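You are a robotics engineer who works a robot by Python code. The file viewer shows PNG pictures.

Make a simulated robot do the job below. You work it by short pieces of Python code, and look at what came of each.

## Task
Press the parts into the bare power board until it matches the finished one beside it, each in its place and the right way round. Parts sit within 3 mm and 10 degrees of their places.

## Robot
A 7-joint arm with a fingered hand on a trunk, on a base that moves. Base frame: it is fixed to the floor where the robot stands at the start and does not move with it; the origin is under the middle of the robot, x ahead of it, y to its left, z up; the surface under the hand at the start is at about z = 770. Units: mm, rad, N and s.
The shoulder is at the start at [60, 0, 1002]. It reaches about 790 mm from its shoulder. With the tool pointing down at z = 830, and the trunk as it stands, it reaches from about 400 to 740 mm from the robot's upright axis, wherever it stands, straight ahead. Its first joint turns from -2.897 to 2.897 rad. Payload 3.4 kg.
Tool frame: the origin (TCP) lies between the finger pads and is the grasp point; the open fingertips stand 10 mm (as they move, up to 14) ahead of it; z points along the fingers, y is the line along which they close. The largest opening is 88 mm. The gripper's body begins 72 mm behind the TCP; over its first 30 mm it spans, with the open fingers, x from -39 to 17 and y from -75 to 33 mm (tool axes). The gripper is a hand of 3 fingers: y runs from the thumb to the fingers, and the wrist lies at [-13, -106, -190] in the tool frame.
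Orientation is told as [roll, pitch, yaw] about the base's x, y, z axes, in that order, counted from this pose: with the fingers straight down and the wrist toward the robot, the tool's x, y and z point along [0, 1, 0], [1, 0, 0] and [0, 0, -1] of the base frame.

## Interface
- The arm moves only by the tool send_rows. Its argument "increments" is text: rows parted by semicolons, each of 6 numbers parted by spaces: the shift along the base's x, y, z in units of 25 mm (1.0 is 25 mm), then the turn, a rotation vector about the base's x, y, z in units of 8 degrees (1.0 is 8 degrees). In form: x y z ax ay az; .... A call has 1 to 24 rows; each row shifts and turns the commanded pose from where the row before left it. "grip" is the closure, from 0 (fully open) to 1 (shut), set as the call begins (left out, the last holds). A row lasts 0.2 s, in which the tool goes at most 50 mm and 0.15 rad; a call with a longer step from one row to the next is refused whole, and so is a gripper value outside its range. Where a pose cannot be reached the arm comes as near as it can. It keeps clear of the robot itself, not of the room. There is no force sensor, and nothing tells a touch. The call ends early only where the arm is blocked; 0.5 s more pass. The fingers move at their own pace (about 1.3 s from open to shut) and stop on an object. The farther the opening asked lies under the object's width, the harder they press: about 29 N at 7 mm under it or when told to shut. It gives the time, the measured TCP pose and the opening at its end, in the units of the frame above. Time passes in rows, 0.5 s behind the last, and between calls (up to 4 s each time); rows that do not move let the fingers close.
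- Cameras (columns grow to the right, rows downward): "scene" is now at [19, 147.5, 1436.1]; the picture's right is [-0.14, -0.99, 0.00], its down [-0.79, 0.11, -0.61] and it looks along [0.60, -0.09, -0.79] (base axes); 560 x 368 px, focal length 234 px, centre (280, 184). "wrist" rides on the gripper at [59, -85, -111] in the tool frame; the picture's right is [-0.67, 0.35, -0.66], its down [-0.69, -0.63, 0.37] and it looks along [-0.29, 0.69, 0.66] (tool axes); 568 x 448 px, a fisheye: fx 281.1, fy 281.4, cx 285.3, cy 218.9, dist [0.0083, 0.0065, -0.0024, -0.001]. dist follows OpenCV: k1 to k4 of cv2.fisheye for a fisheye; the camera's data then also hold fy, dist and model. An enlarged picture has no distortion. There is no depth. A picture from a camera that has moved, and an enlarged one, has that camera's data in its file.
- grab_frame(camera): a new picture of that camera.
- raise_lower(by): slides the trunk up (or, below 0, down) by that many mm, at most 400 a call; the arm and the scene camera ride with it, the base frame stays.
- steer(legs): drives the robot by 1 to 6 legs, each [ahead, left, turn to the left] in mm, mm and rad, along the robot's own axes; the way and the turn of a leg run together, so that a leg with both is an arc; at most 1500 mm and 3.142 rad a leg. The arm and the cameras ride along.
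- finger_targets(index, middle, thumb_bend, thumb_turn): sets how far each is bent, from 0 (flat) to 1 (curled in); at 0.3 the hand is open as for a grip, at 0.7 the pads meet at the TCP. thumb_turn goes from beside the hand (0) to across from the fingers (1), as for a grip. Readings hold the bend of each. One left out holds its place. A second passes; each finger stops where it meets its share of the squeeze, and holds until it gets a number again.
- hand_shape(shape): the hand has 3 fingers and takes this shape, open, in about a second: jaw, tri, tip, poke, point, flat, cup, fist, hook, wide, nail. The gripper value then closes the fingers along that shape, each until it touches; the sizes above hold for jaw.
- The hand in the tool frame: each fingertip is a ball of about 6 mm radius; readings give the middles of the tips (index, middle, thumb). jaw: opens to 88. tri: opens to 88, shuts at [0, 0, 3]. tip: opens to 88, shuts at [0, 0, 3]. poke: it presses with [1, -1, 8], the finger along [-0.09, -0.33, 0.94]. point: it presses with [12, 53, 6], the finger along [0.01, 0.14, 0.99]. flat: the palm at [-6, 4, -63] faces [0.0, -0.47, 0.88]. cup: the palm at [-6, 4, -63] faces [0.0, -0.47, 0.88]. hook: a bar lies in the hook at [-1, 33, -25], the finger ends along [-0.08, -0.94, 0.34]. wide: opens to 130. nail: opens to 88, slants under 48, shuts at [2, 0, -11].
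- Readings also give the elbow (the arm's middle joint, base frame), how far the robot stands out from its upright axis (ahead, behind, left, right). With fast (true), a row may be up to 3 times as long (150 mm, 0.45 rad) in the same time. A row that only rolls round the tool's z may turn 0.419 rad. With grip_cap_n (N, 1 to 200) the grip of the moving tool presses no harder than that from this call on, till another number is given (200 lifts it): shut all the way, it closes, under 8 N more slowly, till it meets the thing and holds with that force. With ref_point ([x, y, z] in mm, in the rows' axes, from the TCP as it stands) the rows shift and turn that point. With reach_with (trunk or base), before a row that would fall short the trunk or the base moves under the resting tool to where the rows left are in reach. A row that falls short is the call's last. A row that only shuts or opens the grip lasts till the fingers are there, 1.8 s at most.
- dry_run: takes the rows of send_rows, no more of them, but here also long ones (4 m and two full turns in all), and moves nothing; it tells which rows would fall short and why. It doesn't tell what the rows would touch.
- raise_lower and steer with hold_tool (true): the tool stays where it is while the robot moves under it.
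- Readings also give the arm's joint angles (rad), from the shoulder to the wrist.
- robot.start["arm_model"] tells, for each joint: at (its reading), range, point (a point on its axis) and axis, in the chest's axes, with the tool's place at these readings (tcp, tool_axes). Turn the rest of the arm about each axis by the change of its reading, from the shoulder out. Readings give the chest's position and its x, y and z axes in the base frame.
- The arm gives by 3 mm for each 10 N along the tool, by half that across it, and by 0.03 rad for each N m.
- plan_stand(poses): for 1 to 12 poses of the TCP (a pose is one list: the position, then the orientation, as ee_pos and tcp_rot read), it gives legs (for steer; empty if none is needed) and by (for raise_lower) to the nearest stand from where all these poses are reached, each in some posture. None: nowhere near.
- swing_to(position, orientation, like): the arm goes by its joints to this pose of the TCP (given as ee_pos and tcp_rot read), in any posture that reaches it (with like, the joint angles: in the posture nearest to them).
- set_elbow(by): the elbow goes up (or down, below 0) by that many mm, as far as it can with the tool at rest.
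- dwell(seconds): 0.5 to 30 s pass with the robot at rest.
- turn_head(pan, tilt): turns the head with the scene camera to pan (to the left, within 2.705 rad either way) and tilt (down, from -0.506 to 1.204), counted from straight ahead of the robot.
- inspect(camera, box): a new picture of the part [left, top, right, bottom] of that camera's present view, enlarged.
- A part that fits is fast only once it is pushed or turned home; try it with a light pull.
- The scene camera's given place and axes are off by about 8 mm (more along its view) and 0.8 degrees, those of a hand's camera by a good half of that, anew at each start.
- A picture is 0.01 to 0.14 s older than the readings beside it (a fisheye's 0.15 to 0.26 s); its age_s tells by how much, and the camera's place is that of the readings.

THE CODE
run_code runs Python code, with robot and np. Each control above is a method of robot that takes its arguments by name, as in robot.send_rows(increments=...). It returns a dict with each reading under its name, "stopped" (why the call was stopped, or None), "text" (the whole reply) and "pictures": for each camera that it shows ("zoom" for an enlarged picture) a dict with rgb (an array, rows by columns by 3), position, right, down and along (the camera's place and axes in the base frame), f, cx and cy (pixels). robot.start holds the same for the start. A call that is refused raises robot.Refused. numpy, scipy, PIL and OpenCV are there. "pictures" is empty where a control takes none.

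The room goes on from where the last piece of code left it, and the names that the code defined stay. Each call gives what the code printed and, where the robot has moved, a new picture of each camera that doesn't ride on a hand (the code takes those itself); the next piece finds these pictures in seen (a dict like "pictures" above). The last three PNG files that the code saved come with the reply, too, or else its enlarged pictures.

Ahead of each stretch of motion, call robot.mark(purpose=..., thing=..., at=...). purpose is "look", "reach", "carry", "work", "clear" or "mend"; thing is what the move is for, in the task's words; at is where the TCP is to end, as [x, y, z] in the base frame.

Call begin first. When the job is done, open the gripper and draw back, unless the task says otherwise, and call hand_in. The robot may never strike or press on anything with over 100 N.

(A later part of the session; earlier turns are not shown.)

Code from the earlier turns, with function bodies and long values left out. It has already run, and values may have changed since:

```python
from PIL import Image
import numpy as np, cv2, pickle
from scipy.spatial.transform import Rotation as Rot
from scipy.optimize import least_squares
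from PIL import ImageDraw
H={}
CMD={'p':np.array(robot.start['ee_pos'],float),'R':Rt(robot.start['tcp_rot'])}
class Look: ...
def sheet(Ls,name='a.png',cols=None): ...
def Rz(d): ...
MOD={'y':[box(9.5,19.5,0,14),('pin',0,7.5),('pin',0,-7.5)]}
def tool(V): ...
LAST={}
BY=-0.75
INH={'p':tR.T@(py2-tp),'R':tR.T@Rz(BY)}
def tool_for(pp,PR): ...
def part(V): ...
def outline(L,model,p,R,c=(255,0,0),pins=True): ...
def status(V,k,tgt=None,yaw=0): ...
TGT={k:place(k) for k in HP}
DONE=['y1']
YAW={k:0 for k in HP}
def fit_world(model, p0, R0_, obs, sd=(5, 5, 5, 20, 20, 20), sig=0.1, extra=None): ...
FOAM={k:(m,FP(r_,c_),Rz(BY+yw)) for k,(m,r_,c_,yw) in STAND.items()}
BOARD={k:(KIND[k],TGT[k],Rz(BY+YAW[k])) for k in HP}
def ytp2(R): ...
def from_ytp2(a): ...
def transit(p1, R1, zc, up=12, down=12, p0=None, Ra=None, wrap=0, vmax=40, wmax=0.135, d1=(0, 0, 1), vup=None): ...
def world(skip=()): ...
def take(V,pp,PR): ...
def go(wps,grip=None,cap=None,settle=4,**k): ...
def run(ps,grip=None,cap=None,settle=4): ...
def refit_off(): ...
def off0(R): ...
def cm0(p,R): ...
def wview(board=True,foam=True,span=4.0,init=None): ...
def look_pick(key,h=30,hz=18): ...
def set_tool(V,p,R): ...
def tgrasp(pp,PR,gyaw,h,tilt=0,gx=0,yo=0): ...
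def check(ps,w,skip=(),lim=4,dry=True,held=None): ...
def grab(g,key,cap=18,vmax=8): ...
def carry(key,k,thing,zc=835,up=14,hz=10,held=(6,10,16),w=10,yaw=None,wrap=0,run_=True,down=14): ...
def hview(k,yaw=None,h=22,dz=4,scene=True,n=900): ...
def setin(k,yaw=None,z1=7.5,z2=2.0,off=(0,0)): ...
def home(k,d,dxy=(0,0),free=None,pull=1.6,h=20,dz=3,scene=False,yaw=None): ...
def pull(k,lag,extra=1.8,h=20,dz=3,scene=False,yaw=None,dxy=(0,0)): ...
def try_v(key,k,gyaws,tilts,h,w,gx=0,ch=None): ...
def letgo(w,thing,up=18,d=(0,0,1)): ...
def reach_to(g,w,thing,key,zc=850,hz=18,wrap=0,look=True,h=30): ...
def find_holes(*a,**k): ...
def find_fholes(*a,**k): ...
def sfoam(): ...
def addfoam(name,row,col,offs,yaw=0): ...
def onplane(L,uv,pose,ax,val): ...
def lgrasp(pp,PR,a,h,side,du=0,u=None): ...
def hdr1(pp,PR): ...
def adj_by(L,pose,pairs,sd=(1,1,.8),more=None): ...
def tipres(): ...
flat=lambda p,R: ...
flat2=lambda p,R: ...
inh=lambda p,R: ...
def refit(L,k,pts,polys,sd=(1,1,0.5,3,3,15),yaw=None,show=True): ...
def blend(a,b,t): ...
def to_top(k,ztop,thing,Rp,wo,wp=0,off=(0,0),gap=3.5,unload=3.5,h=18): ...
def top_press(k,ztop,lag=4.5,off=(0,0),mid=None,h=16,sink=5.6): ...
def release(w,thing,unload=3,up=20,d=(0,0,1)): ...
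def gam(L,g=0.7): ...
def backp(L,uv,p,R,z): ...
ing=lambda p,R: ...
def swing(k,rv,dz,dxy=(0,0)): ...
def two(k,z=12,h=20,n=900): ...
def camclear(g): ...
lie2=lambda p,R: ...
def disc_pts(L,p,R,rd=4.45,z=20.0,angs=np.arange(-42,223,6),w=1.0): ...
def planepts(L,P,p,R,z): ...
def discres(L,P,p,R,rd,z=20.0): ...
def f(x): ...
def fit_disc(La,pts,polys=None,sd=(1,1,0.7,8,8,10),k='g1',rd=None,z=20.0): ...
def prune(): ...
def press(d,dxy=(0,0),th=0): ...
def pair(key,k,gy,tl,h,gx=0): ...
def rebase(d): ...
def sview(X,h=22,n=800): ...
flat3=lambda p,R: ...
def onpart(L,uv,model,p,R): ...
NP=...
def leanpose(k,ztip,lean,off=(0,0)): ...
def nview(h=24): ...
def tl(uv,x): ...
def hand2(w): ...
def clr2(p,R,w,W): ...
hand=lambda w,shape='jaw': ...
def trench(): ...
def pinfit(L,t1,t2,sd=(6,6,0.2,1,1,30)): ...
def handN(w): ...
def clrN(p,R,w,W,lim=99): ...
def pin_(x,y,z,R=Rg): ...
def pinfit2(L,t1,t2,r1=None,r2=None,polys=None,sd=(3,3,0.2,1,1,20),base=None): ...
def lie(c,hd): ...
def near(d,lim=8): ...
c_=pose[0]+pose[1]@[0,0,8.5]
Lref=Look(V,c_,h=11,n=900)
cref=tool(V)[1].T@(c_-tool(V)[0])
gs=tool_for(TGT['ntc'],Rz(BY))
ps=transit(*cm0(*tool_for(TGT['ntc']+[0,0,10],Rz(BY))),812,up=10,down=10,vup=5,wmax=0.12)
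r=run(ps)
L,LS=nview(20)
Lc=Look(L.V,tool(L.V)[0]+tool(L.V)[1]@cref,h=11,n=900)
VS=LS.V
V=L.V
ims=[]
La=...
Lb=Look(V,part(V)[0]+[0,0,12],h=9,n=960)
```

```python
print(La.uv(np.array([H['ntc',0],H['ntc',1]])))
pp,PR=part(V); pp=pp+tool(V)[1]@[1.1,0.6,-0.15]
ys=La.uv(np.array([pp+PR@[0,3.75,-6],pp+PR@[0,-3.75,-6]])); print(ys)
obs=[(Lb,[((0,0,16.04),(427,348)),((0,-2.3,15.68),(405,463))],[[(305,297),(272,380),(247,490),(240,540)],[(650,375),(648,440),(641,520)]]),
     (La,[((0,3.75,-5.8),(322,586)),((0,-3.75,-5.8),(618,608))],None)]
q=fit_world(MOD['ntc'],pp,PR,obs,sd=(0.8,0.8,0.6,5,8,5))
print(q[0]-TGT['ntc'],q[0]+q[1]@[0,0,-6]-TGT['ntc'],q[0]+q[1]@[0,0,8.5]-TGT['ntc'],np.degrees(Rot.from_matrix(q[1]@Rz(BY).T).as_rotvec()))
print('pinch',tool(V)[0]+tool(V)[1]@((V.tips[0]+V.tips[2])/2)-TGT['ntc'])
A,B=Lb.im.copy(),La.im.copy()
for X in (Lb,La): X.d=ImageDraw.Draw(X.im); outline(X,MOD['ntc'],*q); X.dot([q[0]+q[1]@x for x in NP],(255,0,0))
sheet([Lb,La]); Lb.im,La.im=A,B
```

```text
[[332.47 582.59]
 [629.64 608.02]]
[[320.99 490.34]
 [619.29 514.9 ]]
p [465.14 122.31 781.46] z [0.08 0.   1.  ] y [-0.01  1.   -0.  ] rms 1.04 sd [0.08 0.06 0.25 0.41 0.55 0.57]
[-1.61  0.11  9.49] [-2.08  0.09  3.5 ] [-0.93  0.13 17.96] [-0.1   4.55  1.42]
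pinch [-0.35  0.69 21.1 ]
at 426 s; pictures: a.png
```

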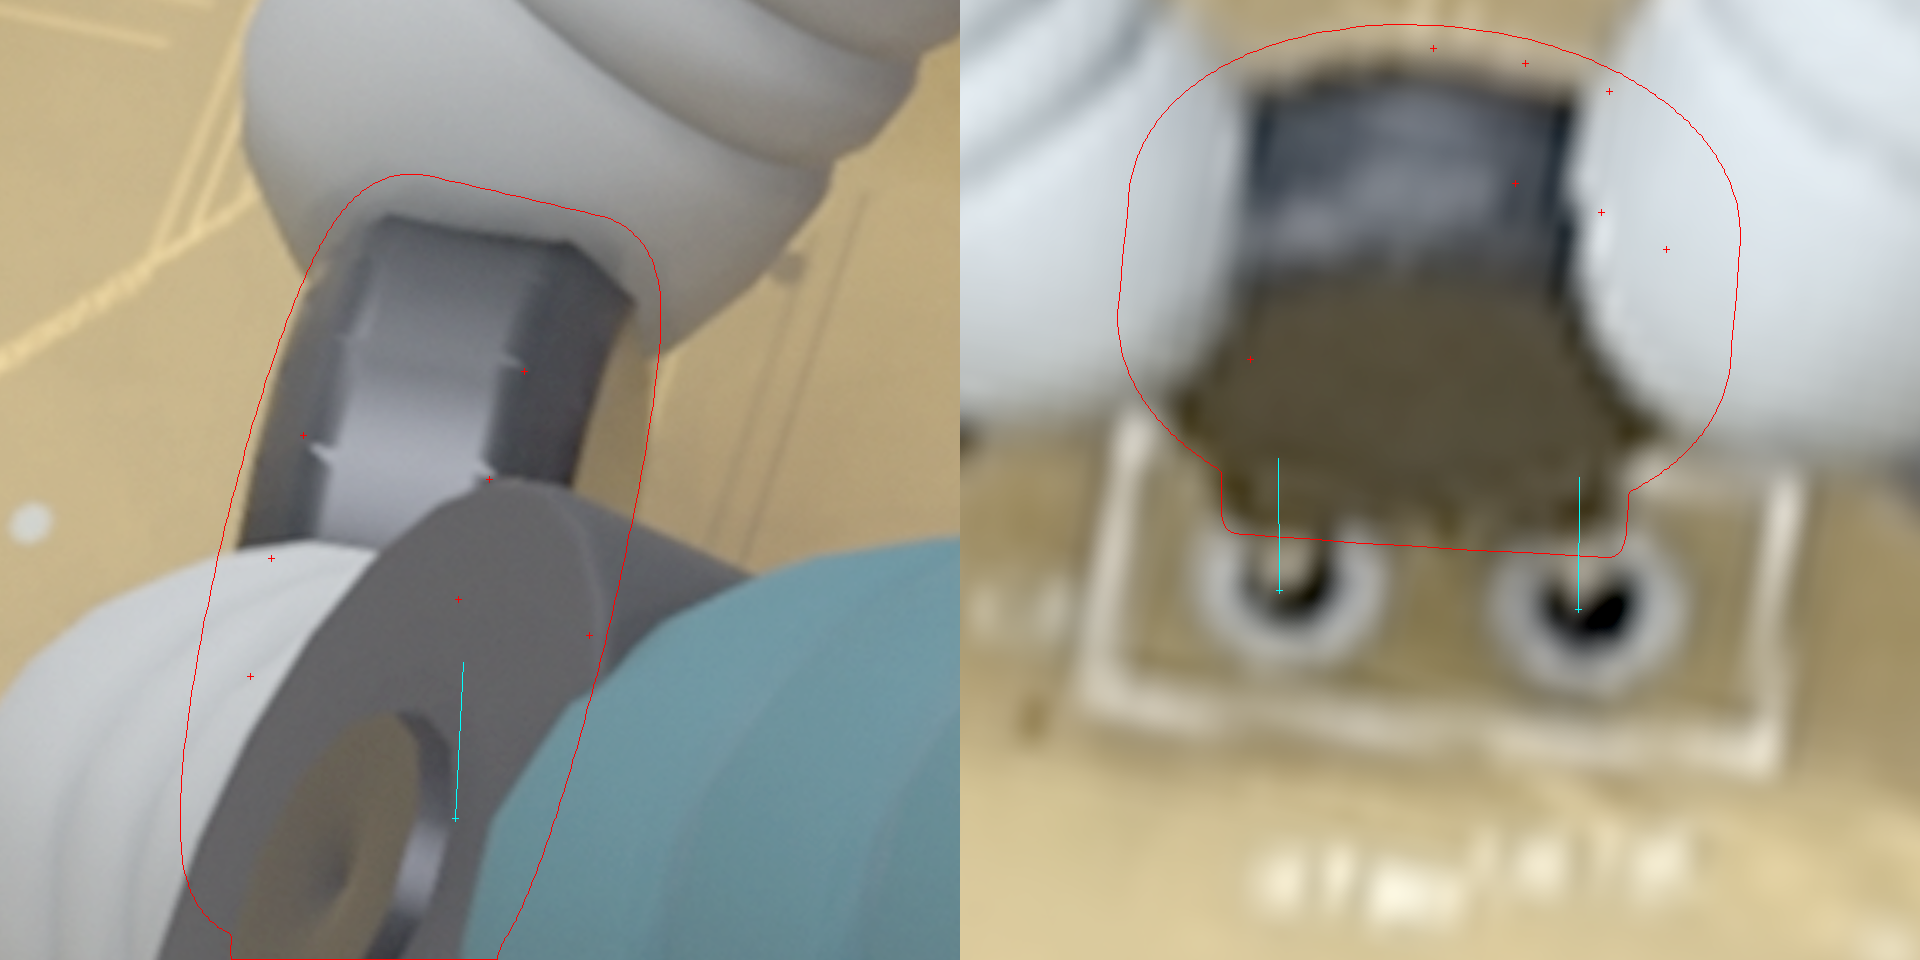

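```python
th=np.radians(np.arange(20)*18)
def discv(r,t,c,zc): return np.concatenate([np.c_[np.full(20,x),rr*np.sin(th),zc+rr*np.cos(th)] for x,rr in((-t,r-c),(-t+c,r),(t-c,r),(t,r-c))])
DV=discv(7.52,3,1.5,8.5); BV=np.array([[x,y,z] for x in(-2.4,2.4) for y in(-4.9,4.9) for z in(0.1,3.4)])
from scipy.spatial import ConvexHull
def hulld(L,Vx,p,R,P):
    U=L.uv(p+Vx@R.T); E=ConvexHull(U).equations; return (np.array(P,float)@E[:,:2].T+E[:,2]).max(1)
def hdraw(L,Vx,p,R,c=(255,0,0)):
    U=L.uv(p+Vx@R.T); v=[tuple(U[i]) for i in ConvexHull(U).vertices]; L.d.line(v+[v[0]],fill=c)
def hfit(p0,R0_,obs,sd):
    sd=np.array(sd,float); ps_=lambda x:(p0+R0_@[0,0,8.5]+x[:3]-Rot.from_rotvec(np.radians(x[3:])).as_matrix()@R0_@[0,0,8.5],Rot.from_rotvec(np.radians(x[3:])).as_matrix()@R0_)
    def f(x):
        p,R=ps_(x); out=[]
        for L,sig,pts,hs in obs:
            for X,uv in pts: out.append((L.uv(p+R@np.array(X,float))[0]-uv)/sig)
            for Vx,P in hs: out.append(hulld(L,Vx,p,R,P)/sig)
        return np.concatenate(out+[x/sd])
    s=least_squares(f,np.zeros(6),jac=lambda x:np.array([(f(x+h)-f(x-h))/0.04 for h in np.eye(6)*0.02]).T); print(s.fun.round(1),'sd',np.sqrt(np.diag(np.linalg.inv(s.jac.T@s.jac))))
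    q=ps_(s.x); print('base',q[0]-TGT['ntc'],'tips',q[0]+q[1]@[0,0,-6]-TGT['ntc'],'centre',q[0]+q[1]@[0,0,8.5]-TGT['ntc'],'rot',np.degrees(Rot.from_matrix(q[1]@Rz(BY).T).as_rotvec())); return q
obs=[(Lb,6,[((0,0,16.02),(427,348)),((0,-2.32,15.65),(405,463))],[(DV,[(305,297),(272,380),(247,490),(240,540),(650,375),(648,440),(641,520)])]),
     (La,10,[((0,3.75,-5.8),(322,586)),((0,-3.75,-5.8),(618,608))],[(DV,[(310,95),(440,70),(590,100)]),(BV,[(400,525),(520,533)])])]
q=hfit(pp,PR,obs,(1,1,2,5,8,5))
for X in (Lb,La): X.im=X.im.copy(); X.d=ImageDraw.Draw(X.im); hdraw(X,DV,*q); hdraw(X,BV,*q); X.dot([q[0]+q[1]@x for x in DV[[20,39,40,59]]],(255,0,0))
sheet([Lb,La]); Lb.im,La.im=A,B
```

```text
[ 0.3  0.5 -0.6 -0.4 -0.   0.3  0.  -0.4 -0.3 -0.1  0.1 -0.3 -0.2  0.  -2.1 -0.9 -0.5 -1.  -2.4 -1.7 -0.7  0.3 -1.4 -0.3  0.2  0.8] sd [0.05 0.12 0.2  0.61 0.65 0.85]
base [-1.08  0.36  8.49] tips [-1.22  0.19  2.49] centre [-0.87  0.61 16.98] rot [-1.6   1.44  4.06]
at 426 s; pictures: a.png
```

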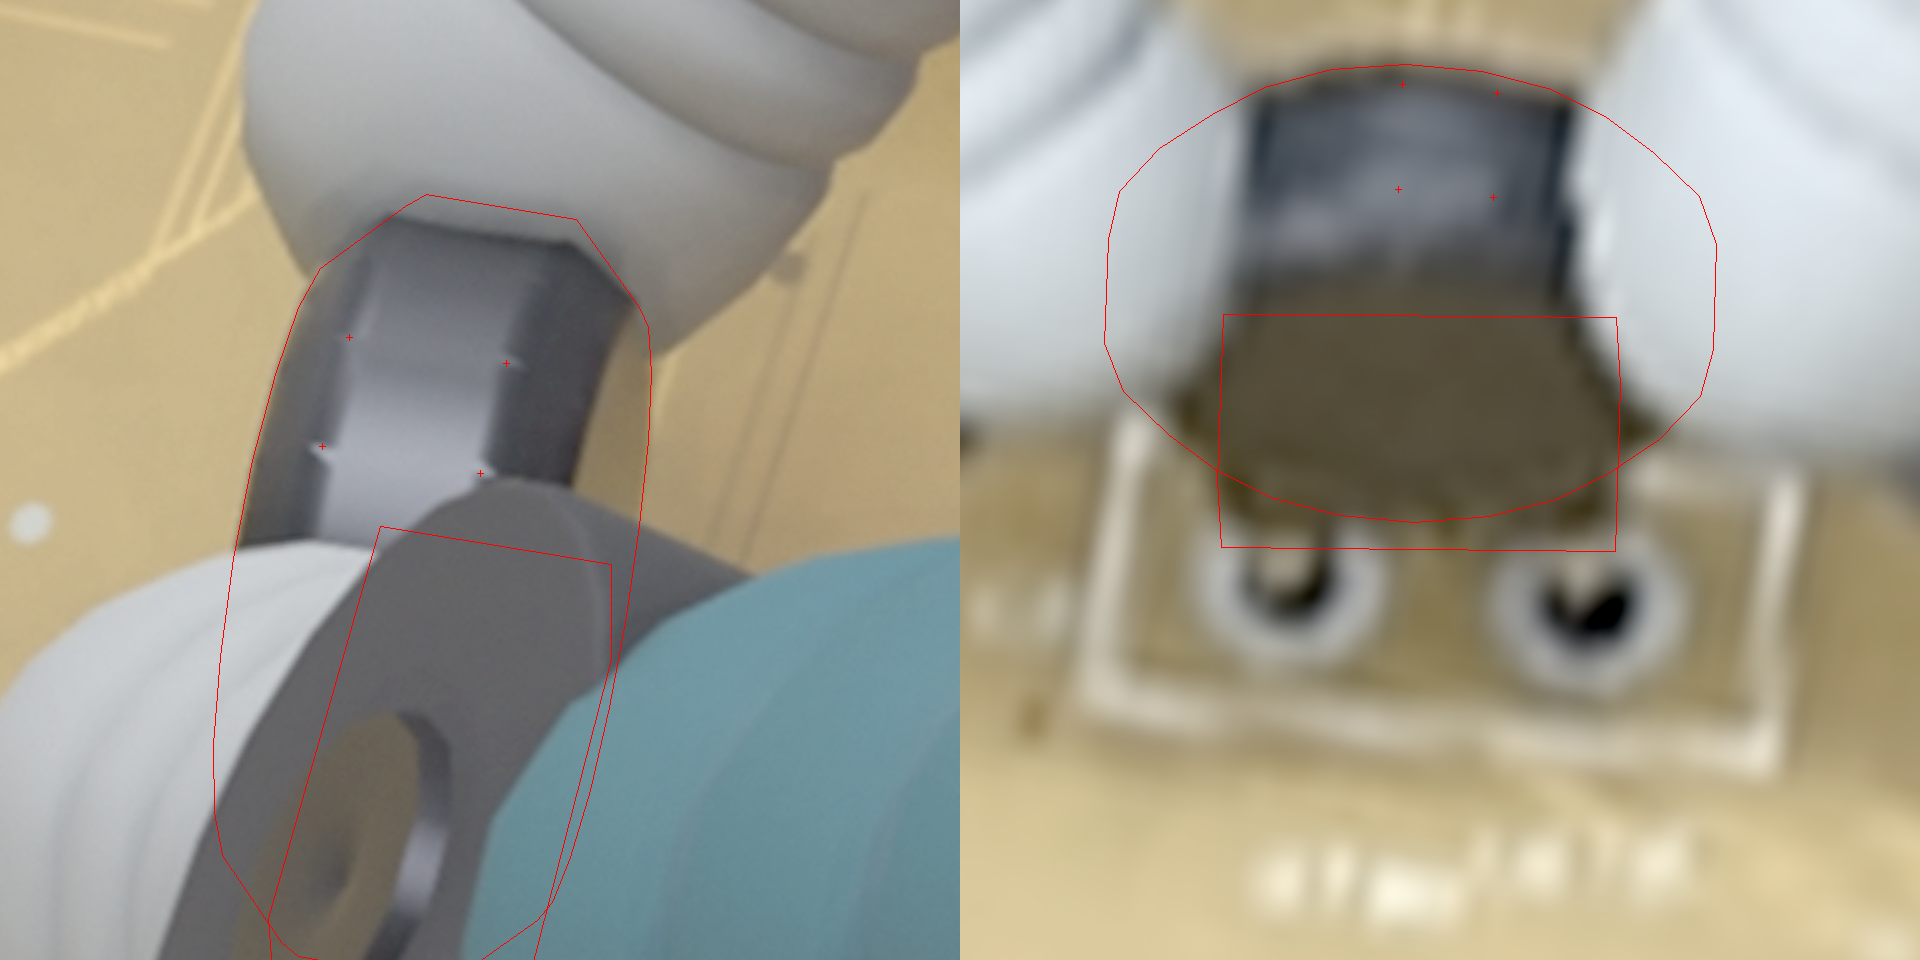

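```python
take(V,*q)
robot.mark(purpose='work',thing='black disc thermistor',at=list(tool_for(TGT['ntc'],Rz(BY))[0]))
p0=CMD['p'].copy(); R=CMD['R']
ps=[(p0+[1.55,-0.25,-0.2],R),(p0+[1.45,-0.25,-0.9],R),(p0+[1.35,-0.25,-2.6],R),(p0+[1.3,-0.25,-4.6],R),(p0+[1.3,-0.25,-5.6],R)]
r=run(ps,settle=3); print(r['fingertips'])
def nv2():
    V=wview(); pp,PR=status(V,'ntc')
    Lb=Look(V,TGT['ntc']+[0,0,12],h=12,n=960); Lb.im=gam(Lb,0.6)
    La=sview(TGT['ntc']+[0,0,6],12,960); La.im=Image.fromarray(np.clip(255*((np.array(La.im)/255.)**0.55)*1.25-30,0,255).astype(np.uint8))
    for X in (Lb,La):
        X.d=ImageDraw.Draw(X.im); hdraw(X,DV,pp,PR); hdraw(X,DV,TGT['ntc'],Rz(BY),(0,0,255)); hdraw(X,BV,TGT['ntc'],Rz(BY),(0,0,255))
    sheet([Lb,La]); return Lb,La
Lb,La=nv2()
```

```text
in hand [-6.2  -0.09 12.43]
t 427.2 pos [472.7 120.3 787.6] rpy [39.94  0.17 88.92] w 11.2 err [ 2.5  -0.96  2.07] [-0.22  0.01 -0.07] stopped None
[[1.8, 10.5, 2.8], [-7.0, -1.8, -49.0], [2.1, -10.5, 1.5]]
pnp n 18 rms 0.98 max 3.2 sd [0.06 0.04 0.02]
tool [470.56 122.34 789.5 ] [39.97  0.2  88.96] minus cmd [0.36 1.08 3.97] [-0.25  0.05 -0.04]
part-target [0.58 0.06 4.02] tips [ 0.44 -0.11 -1.98] rot [-1.55  1.41  4.04]
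pnp n 33 rms 0.26 max 1.1 sd [0.64 0.72 0.24]
at 427 s; pictures: scene, a.png
```

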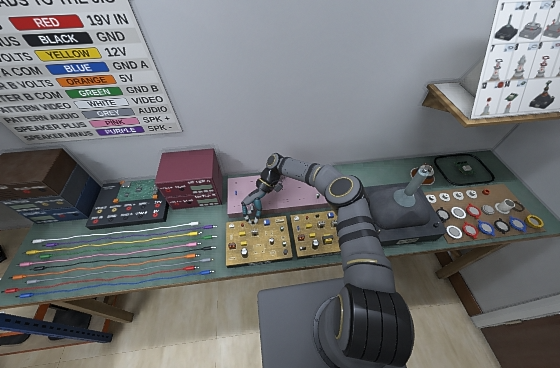

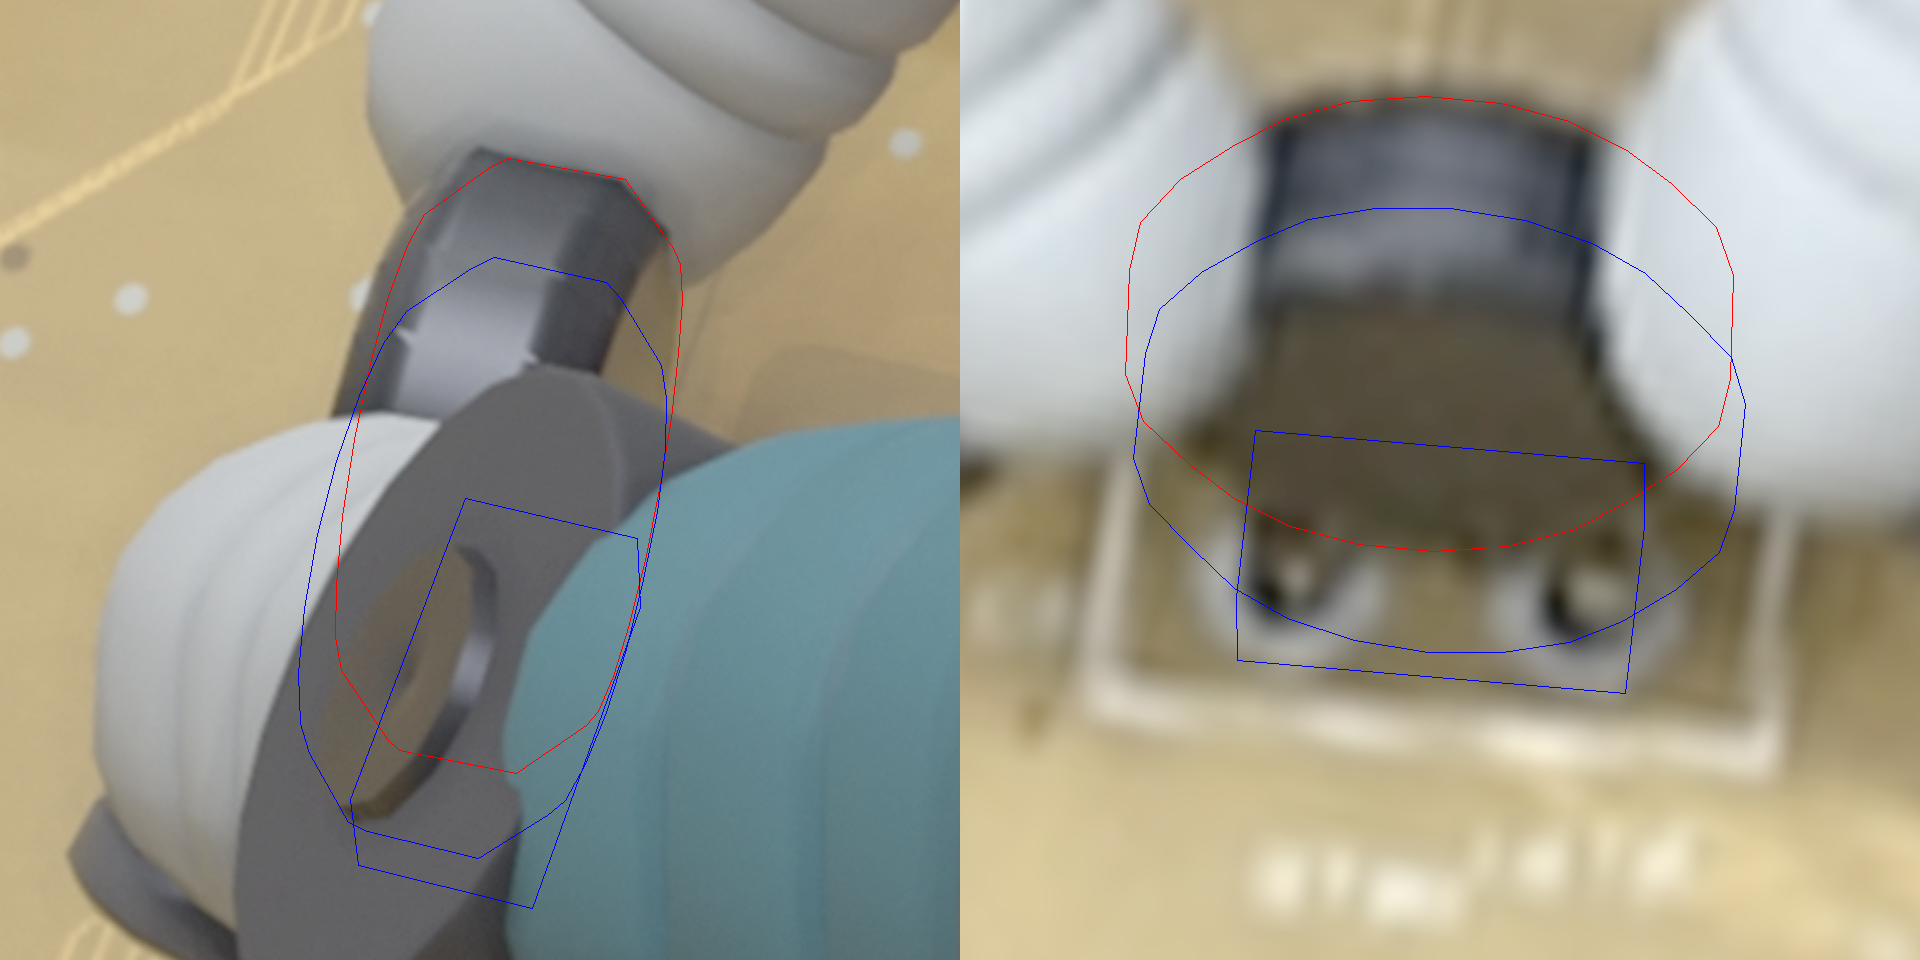

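```python
V=Lb.V; pp,PR=part(V)
obs=[(Lb,5,[((0,0,16.02),(496,260)),((0,-2.32,15.65),(468,347))],[(DV,[(400,222),(362,300),(333,410),(675,290),(670,360),(664,405)])]),
     (La,10,[],[(DV,[(330,118),(470,97),(600,125)]),(BV,[(450,560),(550,572)])])]
def hfit2(p0,R0_,obs,sd,inholes=0.25):
    sd=np.array(sd,float); ps_=lambda x:(p0+R0_@[0,0,8.5]+x[:3]-Rot.from_rotvec(np.radians(x[3:])).as_matrix()@R0_@[0,0,8.5],Rot.from_rotvec(np.radians(x[3:])).as_matrix()@R0_)
    def f(x):
        p,R=ps_(x); out=[]
        for L,sig,pts,hs in obs:
            for X,uv in pts: out.append((L.uv(p+R@np.array(X,float))[0]-uv)/sig)
            for Vx,P in hs: out.append(hulld(L,Vx,p,R,P)/sig)
        if inholes:
            for s in (1,-1):
                a=p+R@[0,3.75*s,0]; a=a+R[:,2]*(TGT['ntc'][2]-0.5-a[2])/R[2,2]; out.append((a-TGT['ntc']-Rz(BY)@[0,3.75*s,0])[:2]/inholes)
        return np.concatenate(out+[x/sd])
    s=least_squares(f,np.zeros(6),jac=lambda x:np.array([(f(x+h)-f(x-h))/0.04 for h in np.eye(6)*0.02]).T); print(s.fun.round(1))
    q=ps_(s.x); print('base',q[0]-TGT['ntc'],'tips',q[0]+q[1]@[0,0,-6]-TGT['ntc'],'centre',q[0]+q[1]@[0,0,8.5]-TGT['ntc'],'rot',np.degrees(Rot.from_matrix(q[1]@Rz(BY).T).as_rotvec())); return q
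q=hfit2(pp,PR,obs,(1,1,2,5,8,5),0); q=hfit2(pp,PR,obs,(1,1,2,5,8,5))
tp,tR=tool(V); print([tp+tR@V.tips[i]-TGT['ntc'] for i in (0,2)])
```

```text
[-0.9  0.2 -0.4 -0.4 -0.3  0.7  0.6 -0.  -0.2 -0.2 -0.3 -0.2 -0.8 -1.1 -0.2 -0.3 -0.2  0.4 -0.2 -0.1 -0.3]
base [ 0.42 -0.29  4.72] tips [ 0.35 -0.57 -1.27] centre [ 0.51  0.11 13.21] rot [-2.66  0.66  2.27]
[-0.6  0.2 -0.4 -0.2 -0.6  0.7  0.3 -0.4 -0.1  0.  -0.7 -0.5 -0.7 -1.4 -0.7 -0.1 -0.1  0.7 -0.1 -0.3 -0.1  0.4  0.1  0.  -0.5]
base [0.22 0.08 4.83] tips [ 0.06 -0.04 -1.17] centre [ 0.45  0.24 13.33] rot [-1.08  1.54  1.51]
[array([ 0.83, 10.69, 16.5 ]), array([  1.05, -10.31,  17.76])]
at 427 s; pictures: none, as the robot has not moved
```

```python
take(V,*q)
r=go([(CMD['p']+[-0.5,-0.1,-7.2],CMD['R'])],vmax=2,cap=15); print(r['fingertips'])
Lb,La=nv2()
```

```text
in hand [-5.4  -0.08 12.03]
t 429.3 pos [471.8 120.1 781.8] rpy [39.94  0.11 88.98] w 10.2 err [ 2.1  -1.06  3.47] [-0.17  0.01 -0.01] stopped None
[[2.2, 9.2, 3.0], [-7.0, -1.8, -49.0], [3.1, -10.6, 1.6]]
pnp n 18 rms 0.83 max 3.7 sd [0.06 0.03 0.02]
tool [470.06 122.74 784.18] [39.99  0.17 89.03] minus cmd [0.37 1.58 5.85] [-0.22  0.06  0.03]
part-target [-0.28  0.48 -0.49] tips [-0.44  0.37 -6.49] rot [-1.04  1.56  1.58]
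pnp n 32 rms 0.27 max 1.2 sd [0.64 0.72 0.24]
at 429 s; pictures: scene, a.png
```

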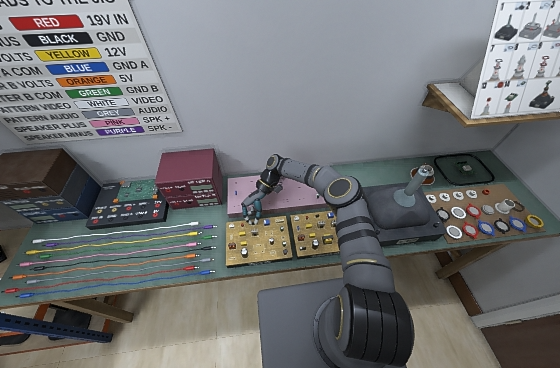

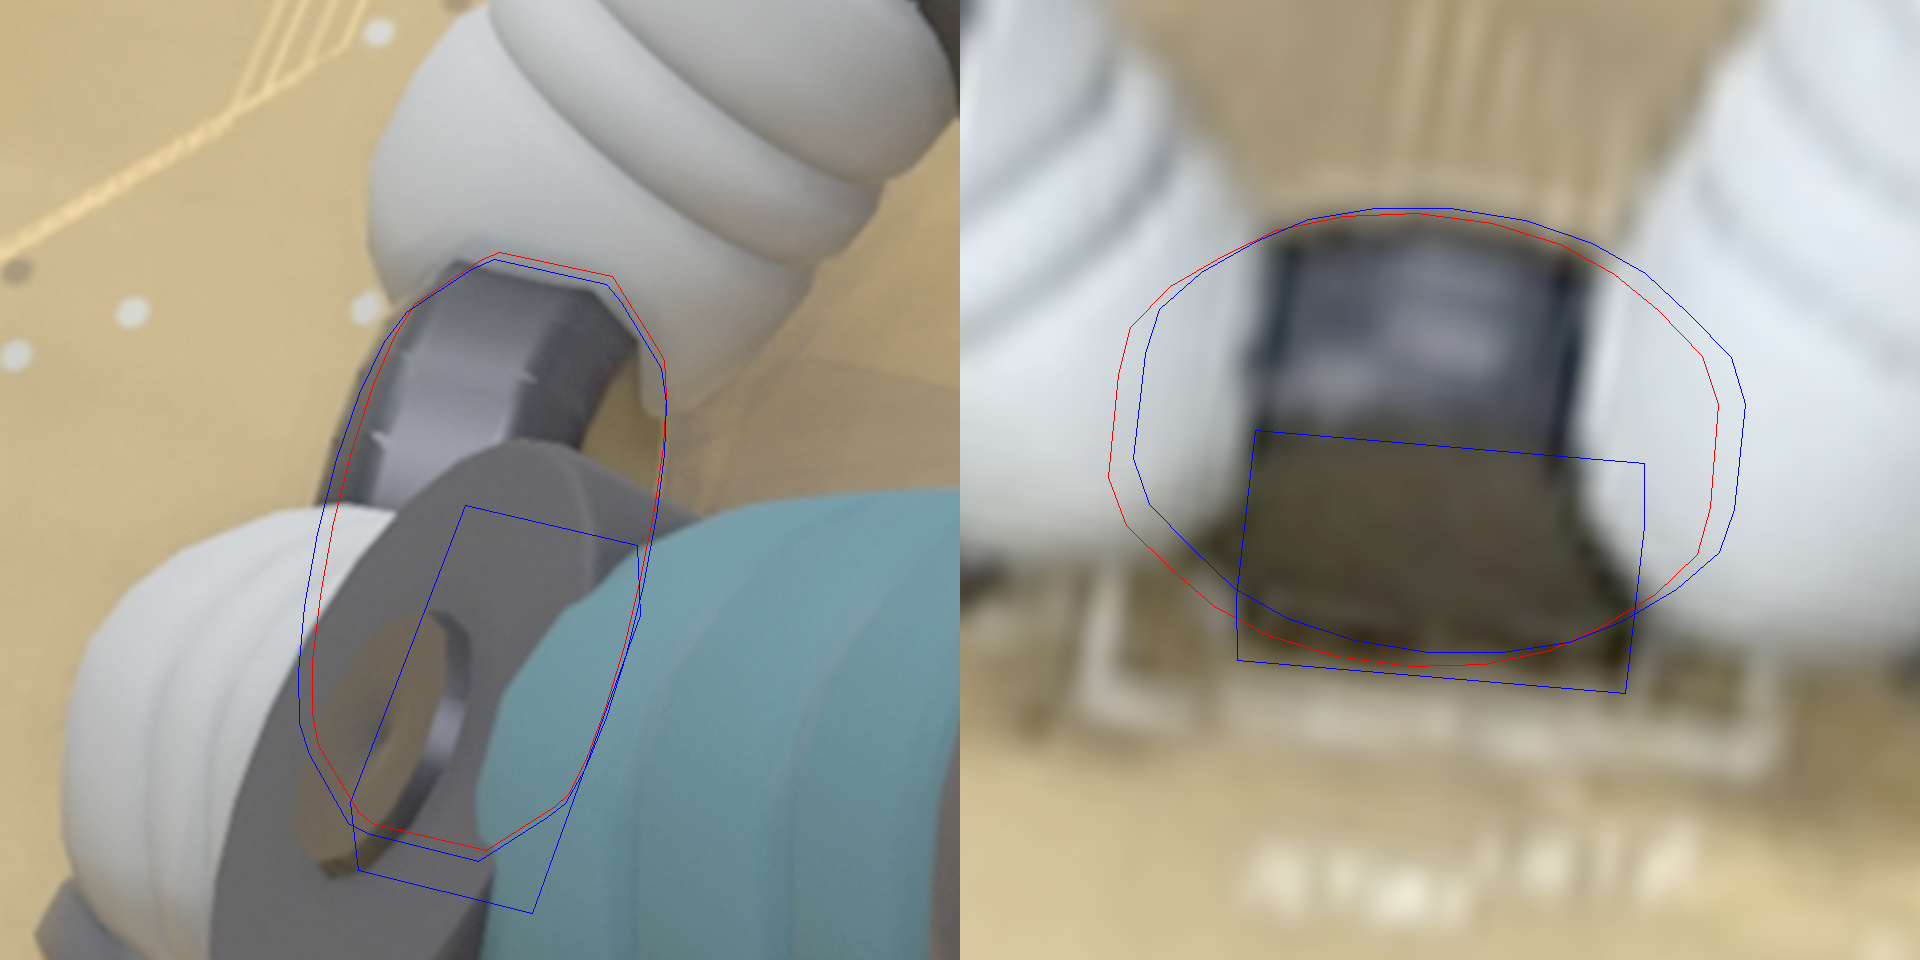

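```python
Image.open('a.png').save('b.png')
r=go([(CMD['p']+[0.5,-0.2,-1.3],CMD['R'])],vmax=2,settle=3); print(r['fingertips'])
Lb,La=nv2()
```

```text
t 430.6 pos [472.2 120.9 781.9] rpy [39.94  0.11 88.92] w 10.4 err [ 2.   -0.06  4.87] [-0.17  0.01 -0.07] stopped None
[[2.5, 9.8, 3.0], [-7.0, -1.8, -49.0], [3.1, -10.6, 1.6]]
pnp n 18 rms 0.82 max 3.3 sd [0.06 0.03 0.02]
tool [470.44 122.34 783.61] [40.02  0.16 88.96] minus cmd [0.24 1.38 6.58] [-0.21  0.1  -0.03]
part-target [ 0.09  0.09 -1.06] tips [-0.07 -0.02 -7.05] rot [-1.04  1.59  1.51]
pnp n 32 rms 0.25 max 1.1 sd [0.64 0.72 0.24]
at 431 s; pictures: scene, b.png, a.png
```

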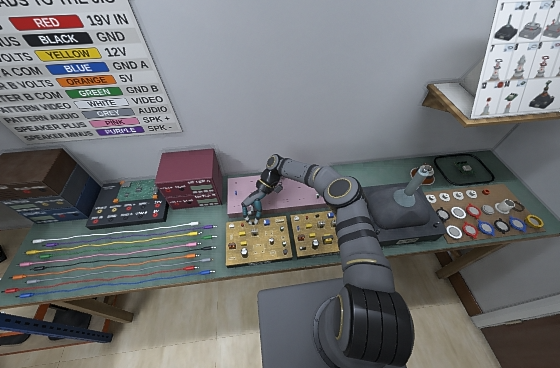

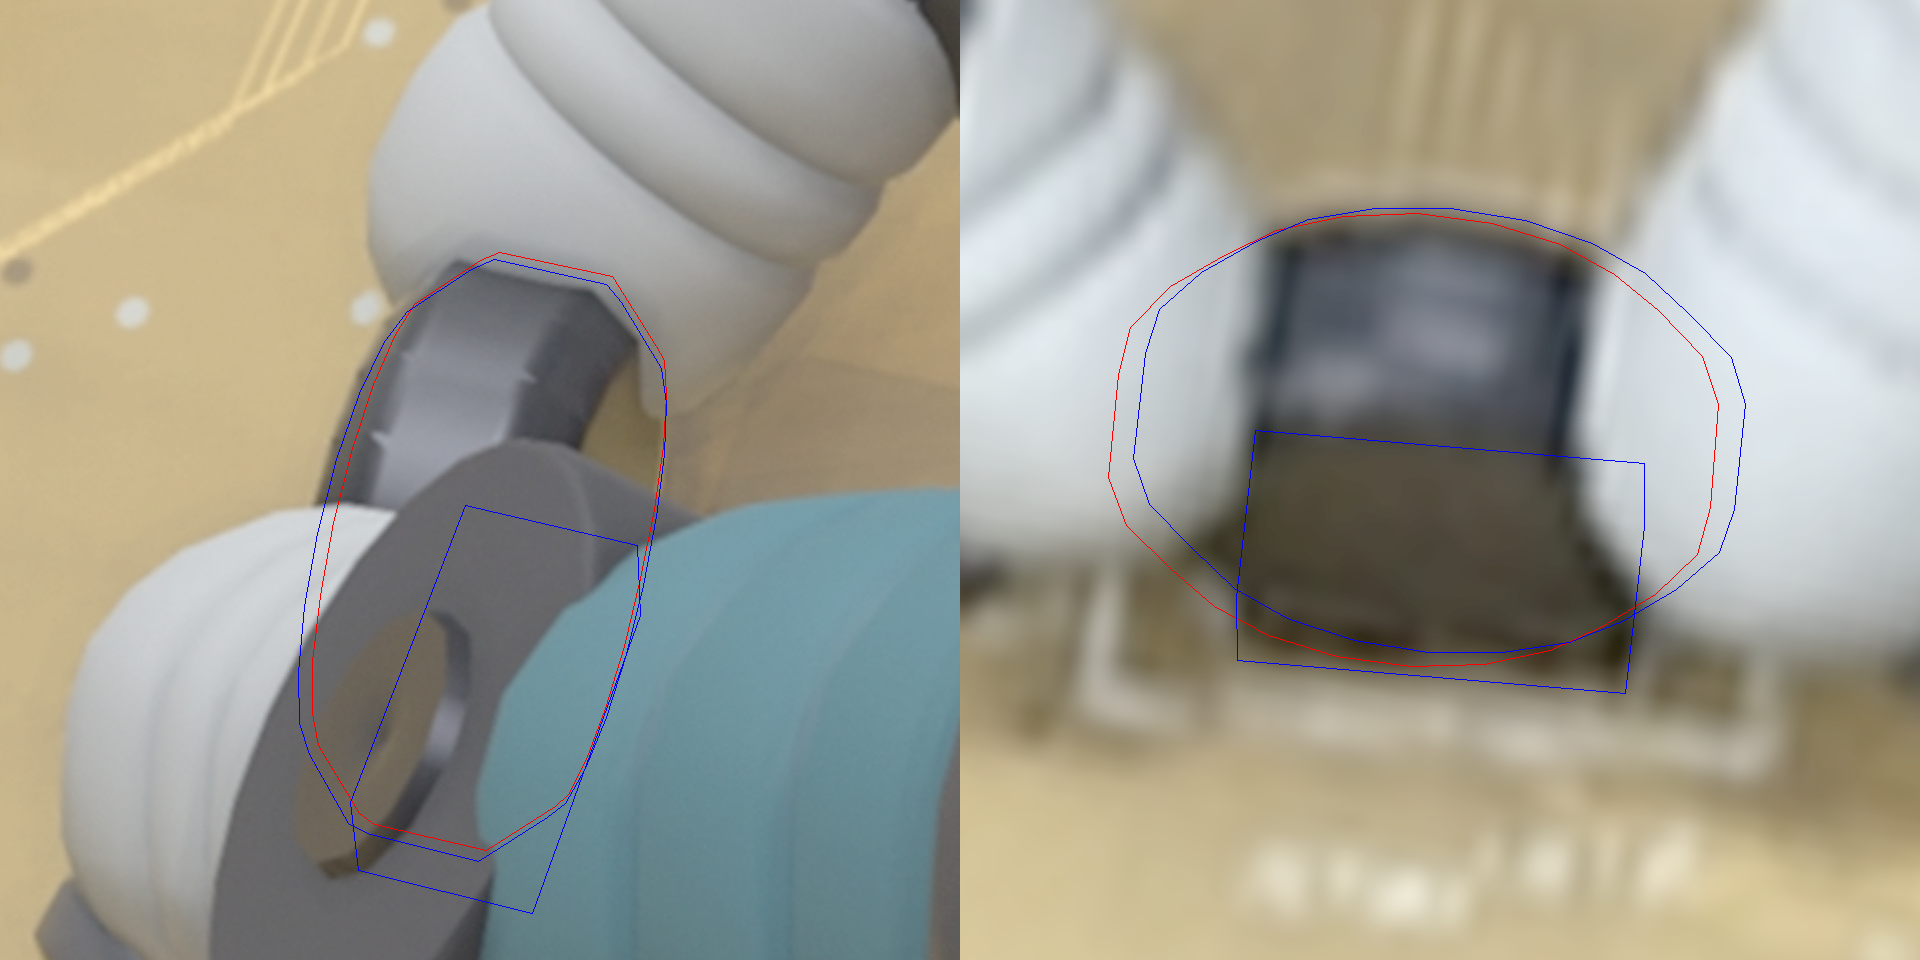

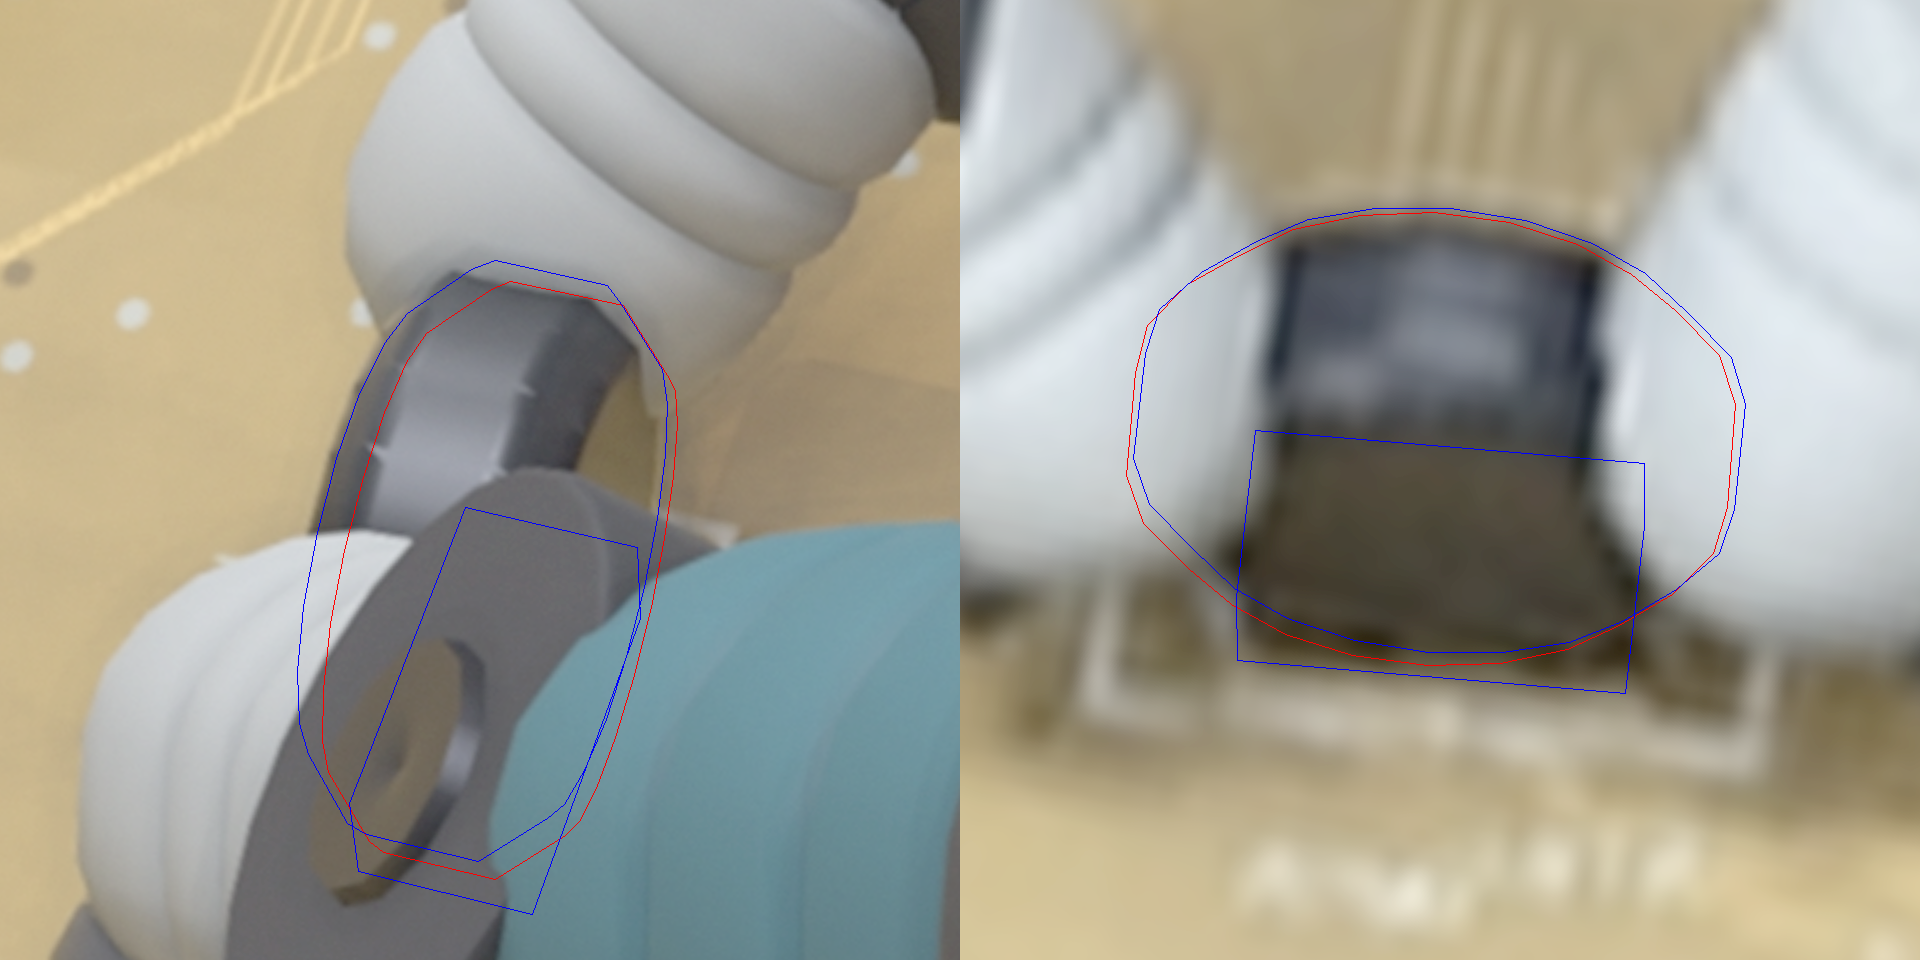

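```python
obs=[(Lb,5,[((0,0,16.02),(462,376)),((0,-2.32,15.65),(438,463))],[(DV,[(352,385),(328,455),(310,525),(657,425),(653,480),(648,520)])]),
     (La,10,[],[(DV,[(340,243),(480,226),(610,255)])])]
q=hfit2(TGT['ntc'],Rz(BY),obs,(1,1,2,5,8,5))
```

```text
[-0.2  0.4 -0.7 -0.6  0.3  0.2  0.4  0.2 -0.1 -0.3 -0.4  0.1 -0.1 -0.6  0.  -0.   0.  -0.2  0.2 -0.2 -0.2 -0.1  0.2]
base [-0.08  0.01 -0.33] tips [ 0.04 -0.11 -6.33] centre [-0.25  0.17  8.16] rot [-1.11 -1.11  1.13]
at 431 s; pictures: none, as the robot has not moved
```

```python
DONE.append('ntc'); prune()
print(FOAM.keys()); print(FOAM['var'],BOARD['var'],YAW['var'])
try_v('var','var',[0,180],[-20,-15],10.5,6)
print(clr2(*tool(LAST['V']),20,world()))
print([k for k in H if k[0]=='f'], len(H))
```

```text
dict_keys(['var', 'hs', 'bridge', 'gB', 'br', 'trafo'])
('var', array([604.58, 178.38, 776.89]), array([[ 0.01, -1.  ,  0.  ],
       [ 1.  ,  0.01,  0.  ],
       [ 0.  ,  0.  ,  1.  ]])) ('var', array([428.77, 199.78, 771.97]), array([[ 0.01, -1.  ,  0.  ],
       [ 1.  ,  0.01,  0.  ],
       [ 0.  ,  0.  ,  1.  ]])) 90
0 -20 pick [ 89.   0. -20.] 0 0.99 {} | place [ 89.   0. -20.] 0 0.45 {}
0 -15 pick [ 89.   0. -15.] 0 0.94 {} | place [ 89.   0. -15.] 0 0.5 {}
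180 -20 pick [-91.   0. -20.] 81 0.21 {'meter': -42.1} | place [-91.   0. -20.] 0 0.34 {'By1': -0.4}
180 -15 pick [-91.   0. -15.] 70 0.21 {'meter': -39.6} | place [-91.   0. -15.] 0 0.45 {'By1': -0.3}
{'var': 79.9, 'hs': 152.7, 'bridge': 200.5, 'gB': 209.6, 'br': 280.9, 'trafo': 261.6, 'meter': 104.8, 'wall': 207.0, 'foam': 22.3, 'board': 2.9, 'board2': 103.9, 'table': 32.9, 'joy': 328.8, 'Fwhite': 112.8, 'Ffuse': 152.8, 'Fntc': 186.7, 'Frelay': 230.2, 'Fhdr': 272.2, 'Fvar': 127.9, 'Fy1': 155.3, 'Fhs1': 191.6, 'Fhs2': 238.1, 'Fg1': 289.2, 'Fg2': 296.5, 'Fg3': 306.1, 'Fchoke': 140.1, 'Fy2': 174.2, 'Ftrafo': 217.1, 'Fbr1': 261.7, 'Fbr2': 277.1, 'Fbridge': 166.6, 'Fbig': 194.6, 'Fdrum': 316.8, 'plugY': 172.3, 'plugP': 179.5, 'plugV': 123.7, 'pinV': 110.0, 'By1': 29.9, 'Bbr1': 75.7, 'Bhs1': 27.2, 'By2': 63.9, 'Bbig': 95.5, 'Bchoke': 77.8, 'Bhdr': 49.5, 'Bfuse': 7.3, 'Bdrum': 132.7, 'Bg3': 112.0, 'Bg1': 74.3, 'Bwhite': 37.2, 'Brelay': 10.0, 'Bntc': 1.8}
[('f', 'A0'), ('f', 'A1'), ('f', 'B0'), ('f', 'B1'), ('f', 'C0'), ('f', 'C1'), ('f', 'D0'), ('f', 'D1'), ('f', 'E0'), ('f', 'F0'), ('f', 'F1'), ('f', 'G0'), ('f', 'G1'), ('f', 'G2'), ('f', 'G3'), ('f', 'E10'), ('f', 'big0'), ('f', 'big1'), ('f', 'ya0'), ('f', 'ya1'), ('f', 'yb0'), ('f', 'yb1'), ('f', 'fu0'), ('f', 'fu1'), ('f', 'gA0'), ('f', 'gA1'), ('f', 'wh0'), ('f', 'wh1'), ('f', 're0'), ('f', 're1'), ('f', 're2')] 45
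at 431 s; pictures: none, as the robot has not moved
```

```python
release(19,'black disc thermistor',unload=3.2,up=16)
g=tgrasp(*FOAM['var'][1:],0,10.5,-20)
L=reach_to(g,15,'varistor','var',zc=835,hz=16)
```

```text
at grasp {}
10 rows; near: {}
every row is in reach
t 435.3 pos [606.9 177.8 805.3] rpy [-19.88   0.4   89.15] w 15.4 err [2.34 0.85 2.  ] [-0.4   0.12 -0.1 ] stopped None
pnp n 16 rms 0.48 max 1.3 sd [0.04 0.03 0.03]
tool [604.08 179.2  806.44] [-19.79   0.29  89.32] minus cmd [-0.48  2.25  3.14] [-0.28  0.22  0.07]
at 435 s; pictures: scene, a.png
```

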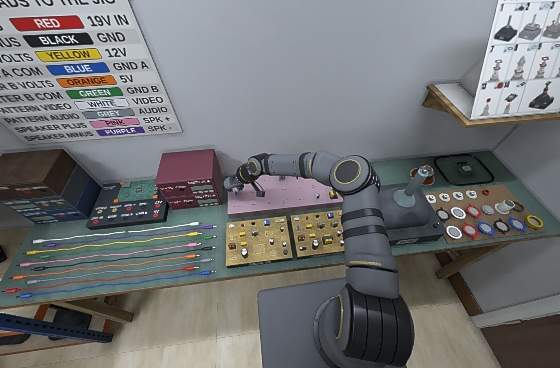

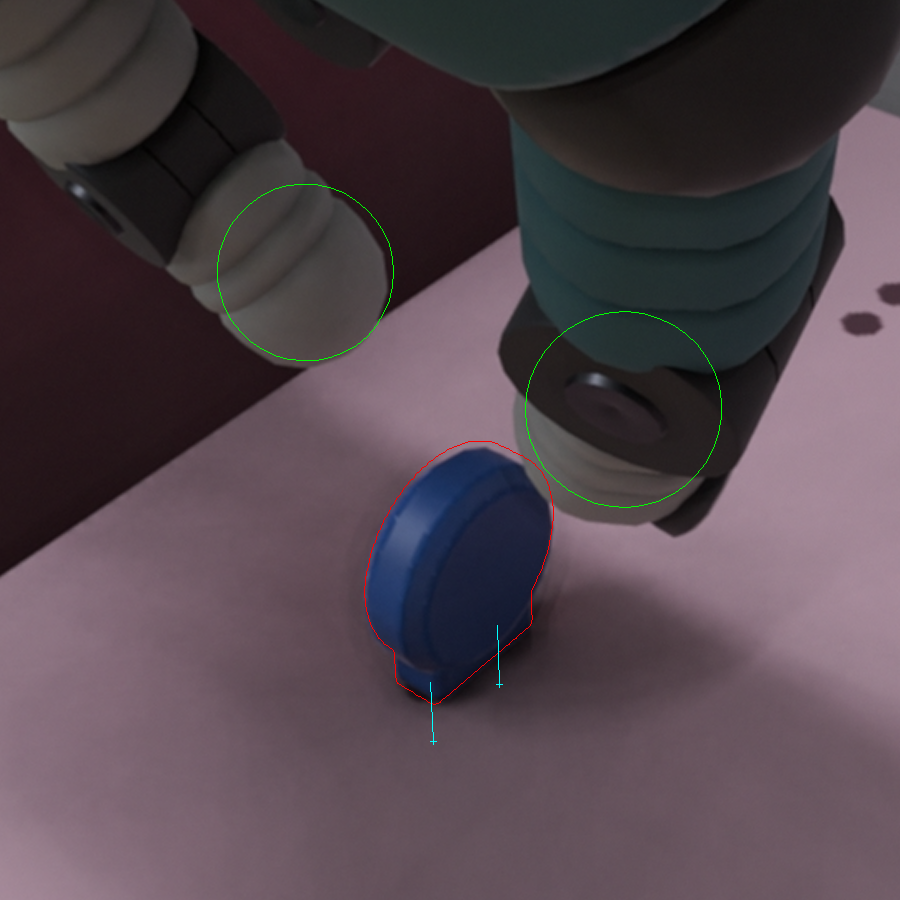

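```python
print(L.V.tips)
g=tgrasp(*FOAM['var'][1:],0,10.0,-20)
L=grab(g,'var',cap=18)
```

```text
[[ -0.5  13.4   3.4]
 [ -6.4  -3.  -38.6]
 [ -0.8 -13.8   2.2]]
t 436.5 pos [605.6 175.5 787.7] rpy [-20.28   0.06  89.27] w 15.4 err [ 1.21 -0.64  1.22] [-0.35 -0.07  0.08] stopped None
t 438.3 pos [606.  174.5 787.7] rpy [-20.17   0.11  89.27] w 2.2 err [ 1.61 -1.64  1.22] [-0.4   0.05  0.08] stopped None
[[1.0, 5.7, 3.0], [-7.2, -3.4, -46.6], [-0.2, -6.4, 2.1]] [0.69, 0.98, 0.69, 1.0]
pnp n 15 rms 1.24 max 5.0 sd [0.03 0.03 0.02]
tool [603.7  178.31 789.15] [-20.21  -0.04  89.31] minus cmd [-0.68  2.17  2.67] [-0.25  0.01  0.13]
in hand [ 3.41  0.07 11.81]
at 438 s; pictures: scene, c.png
```

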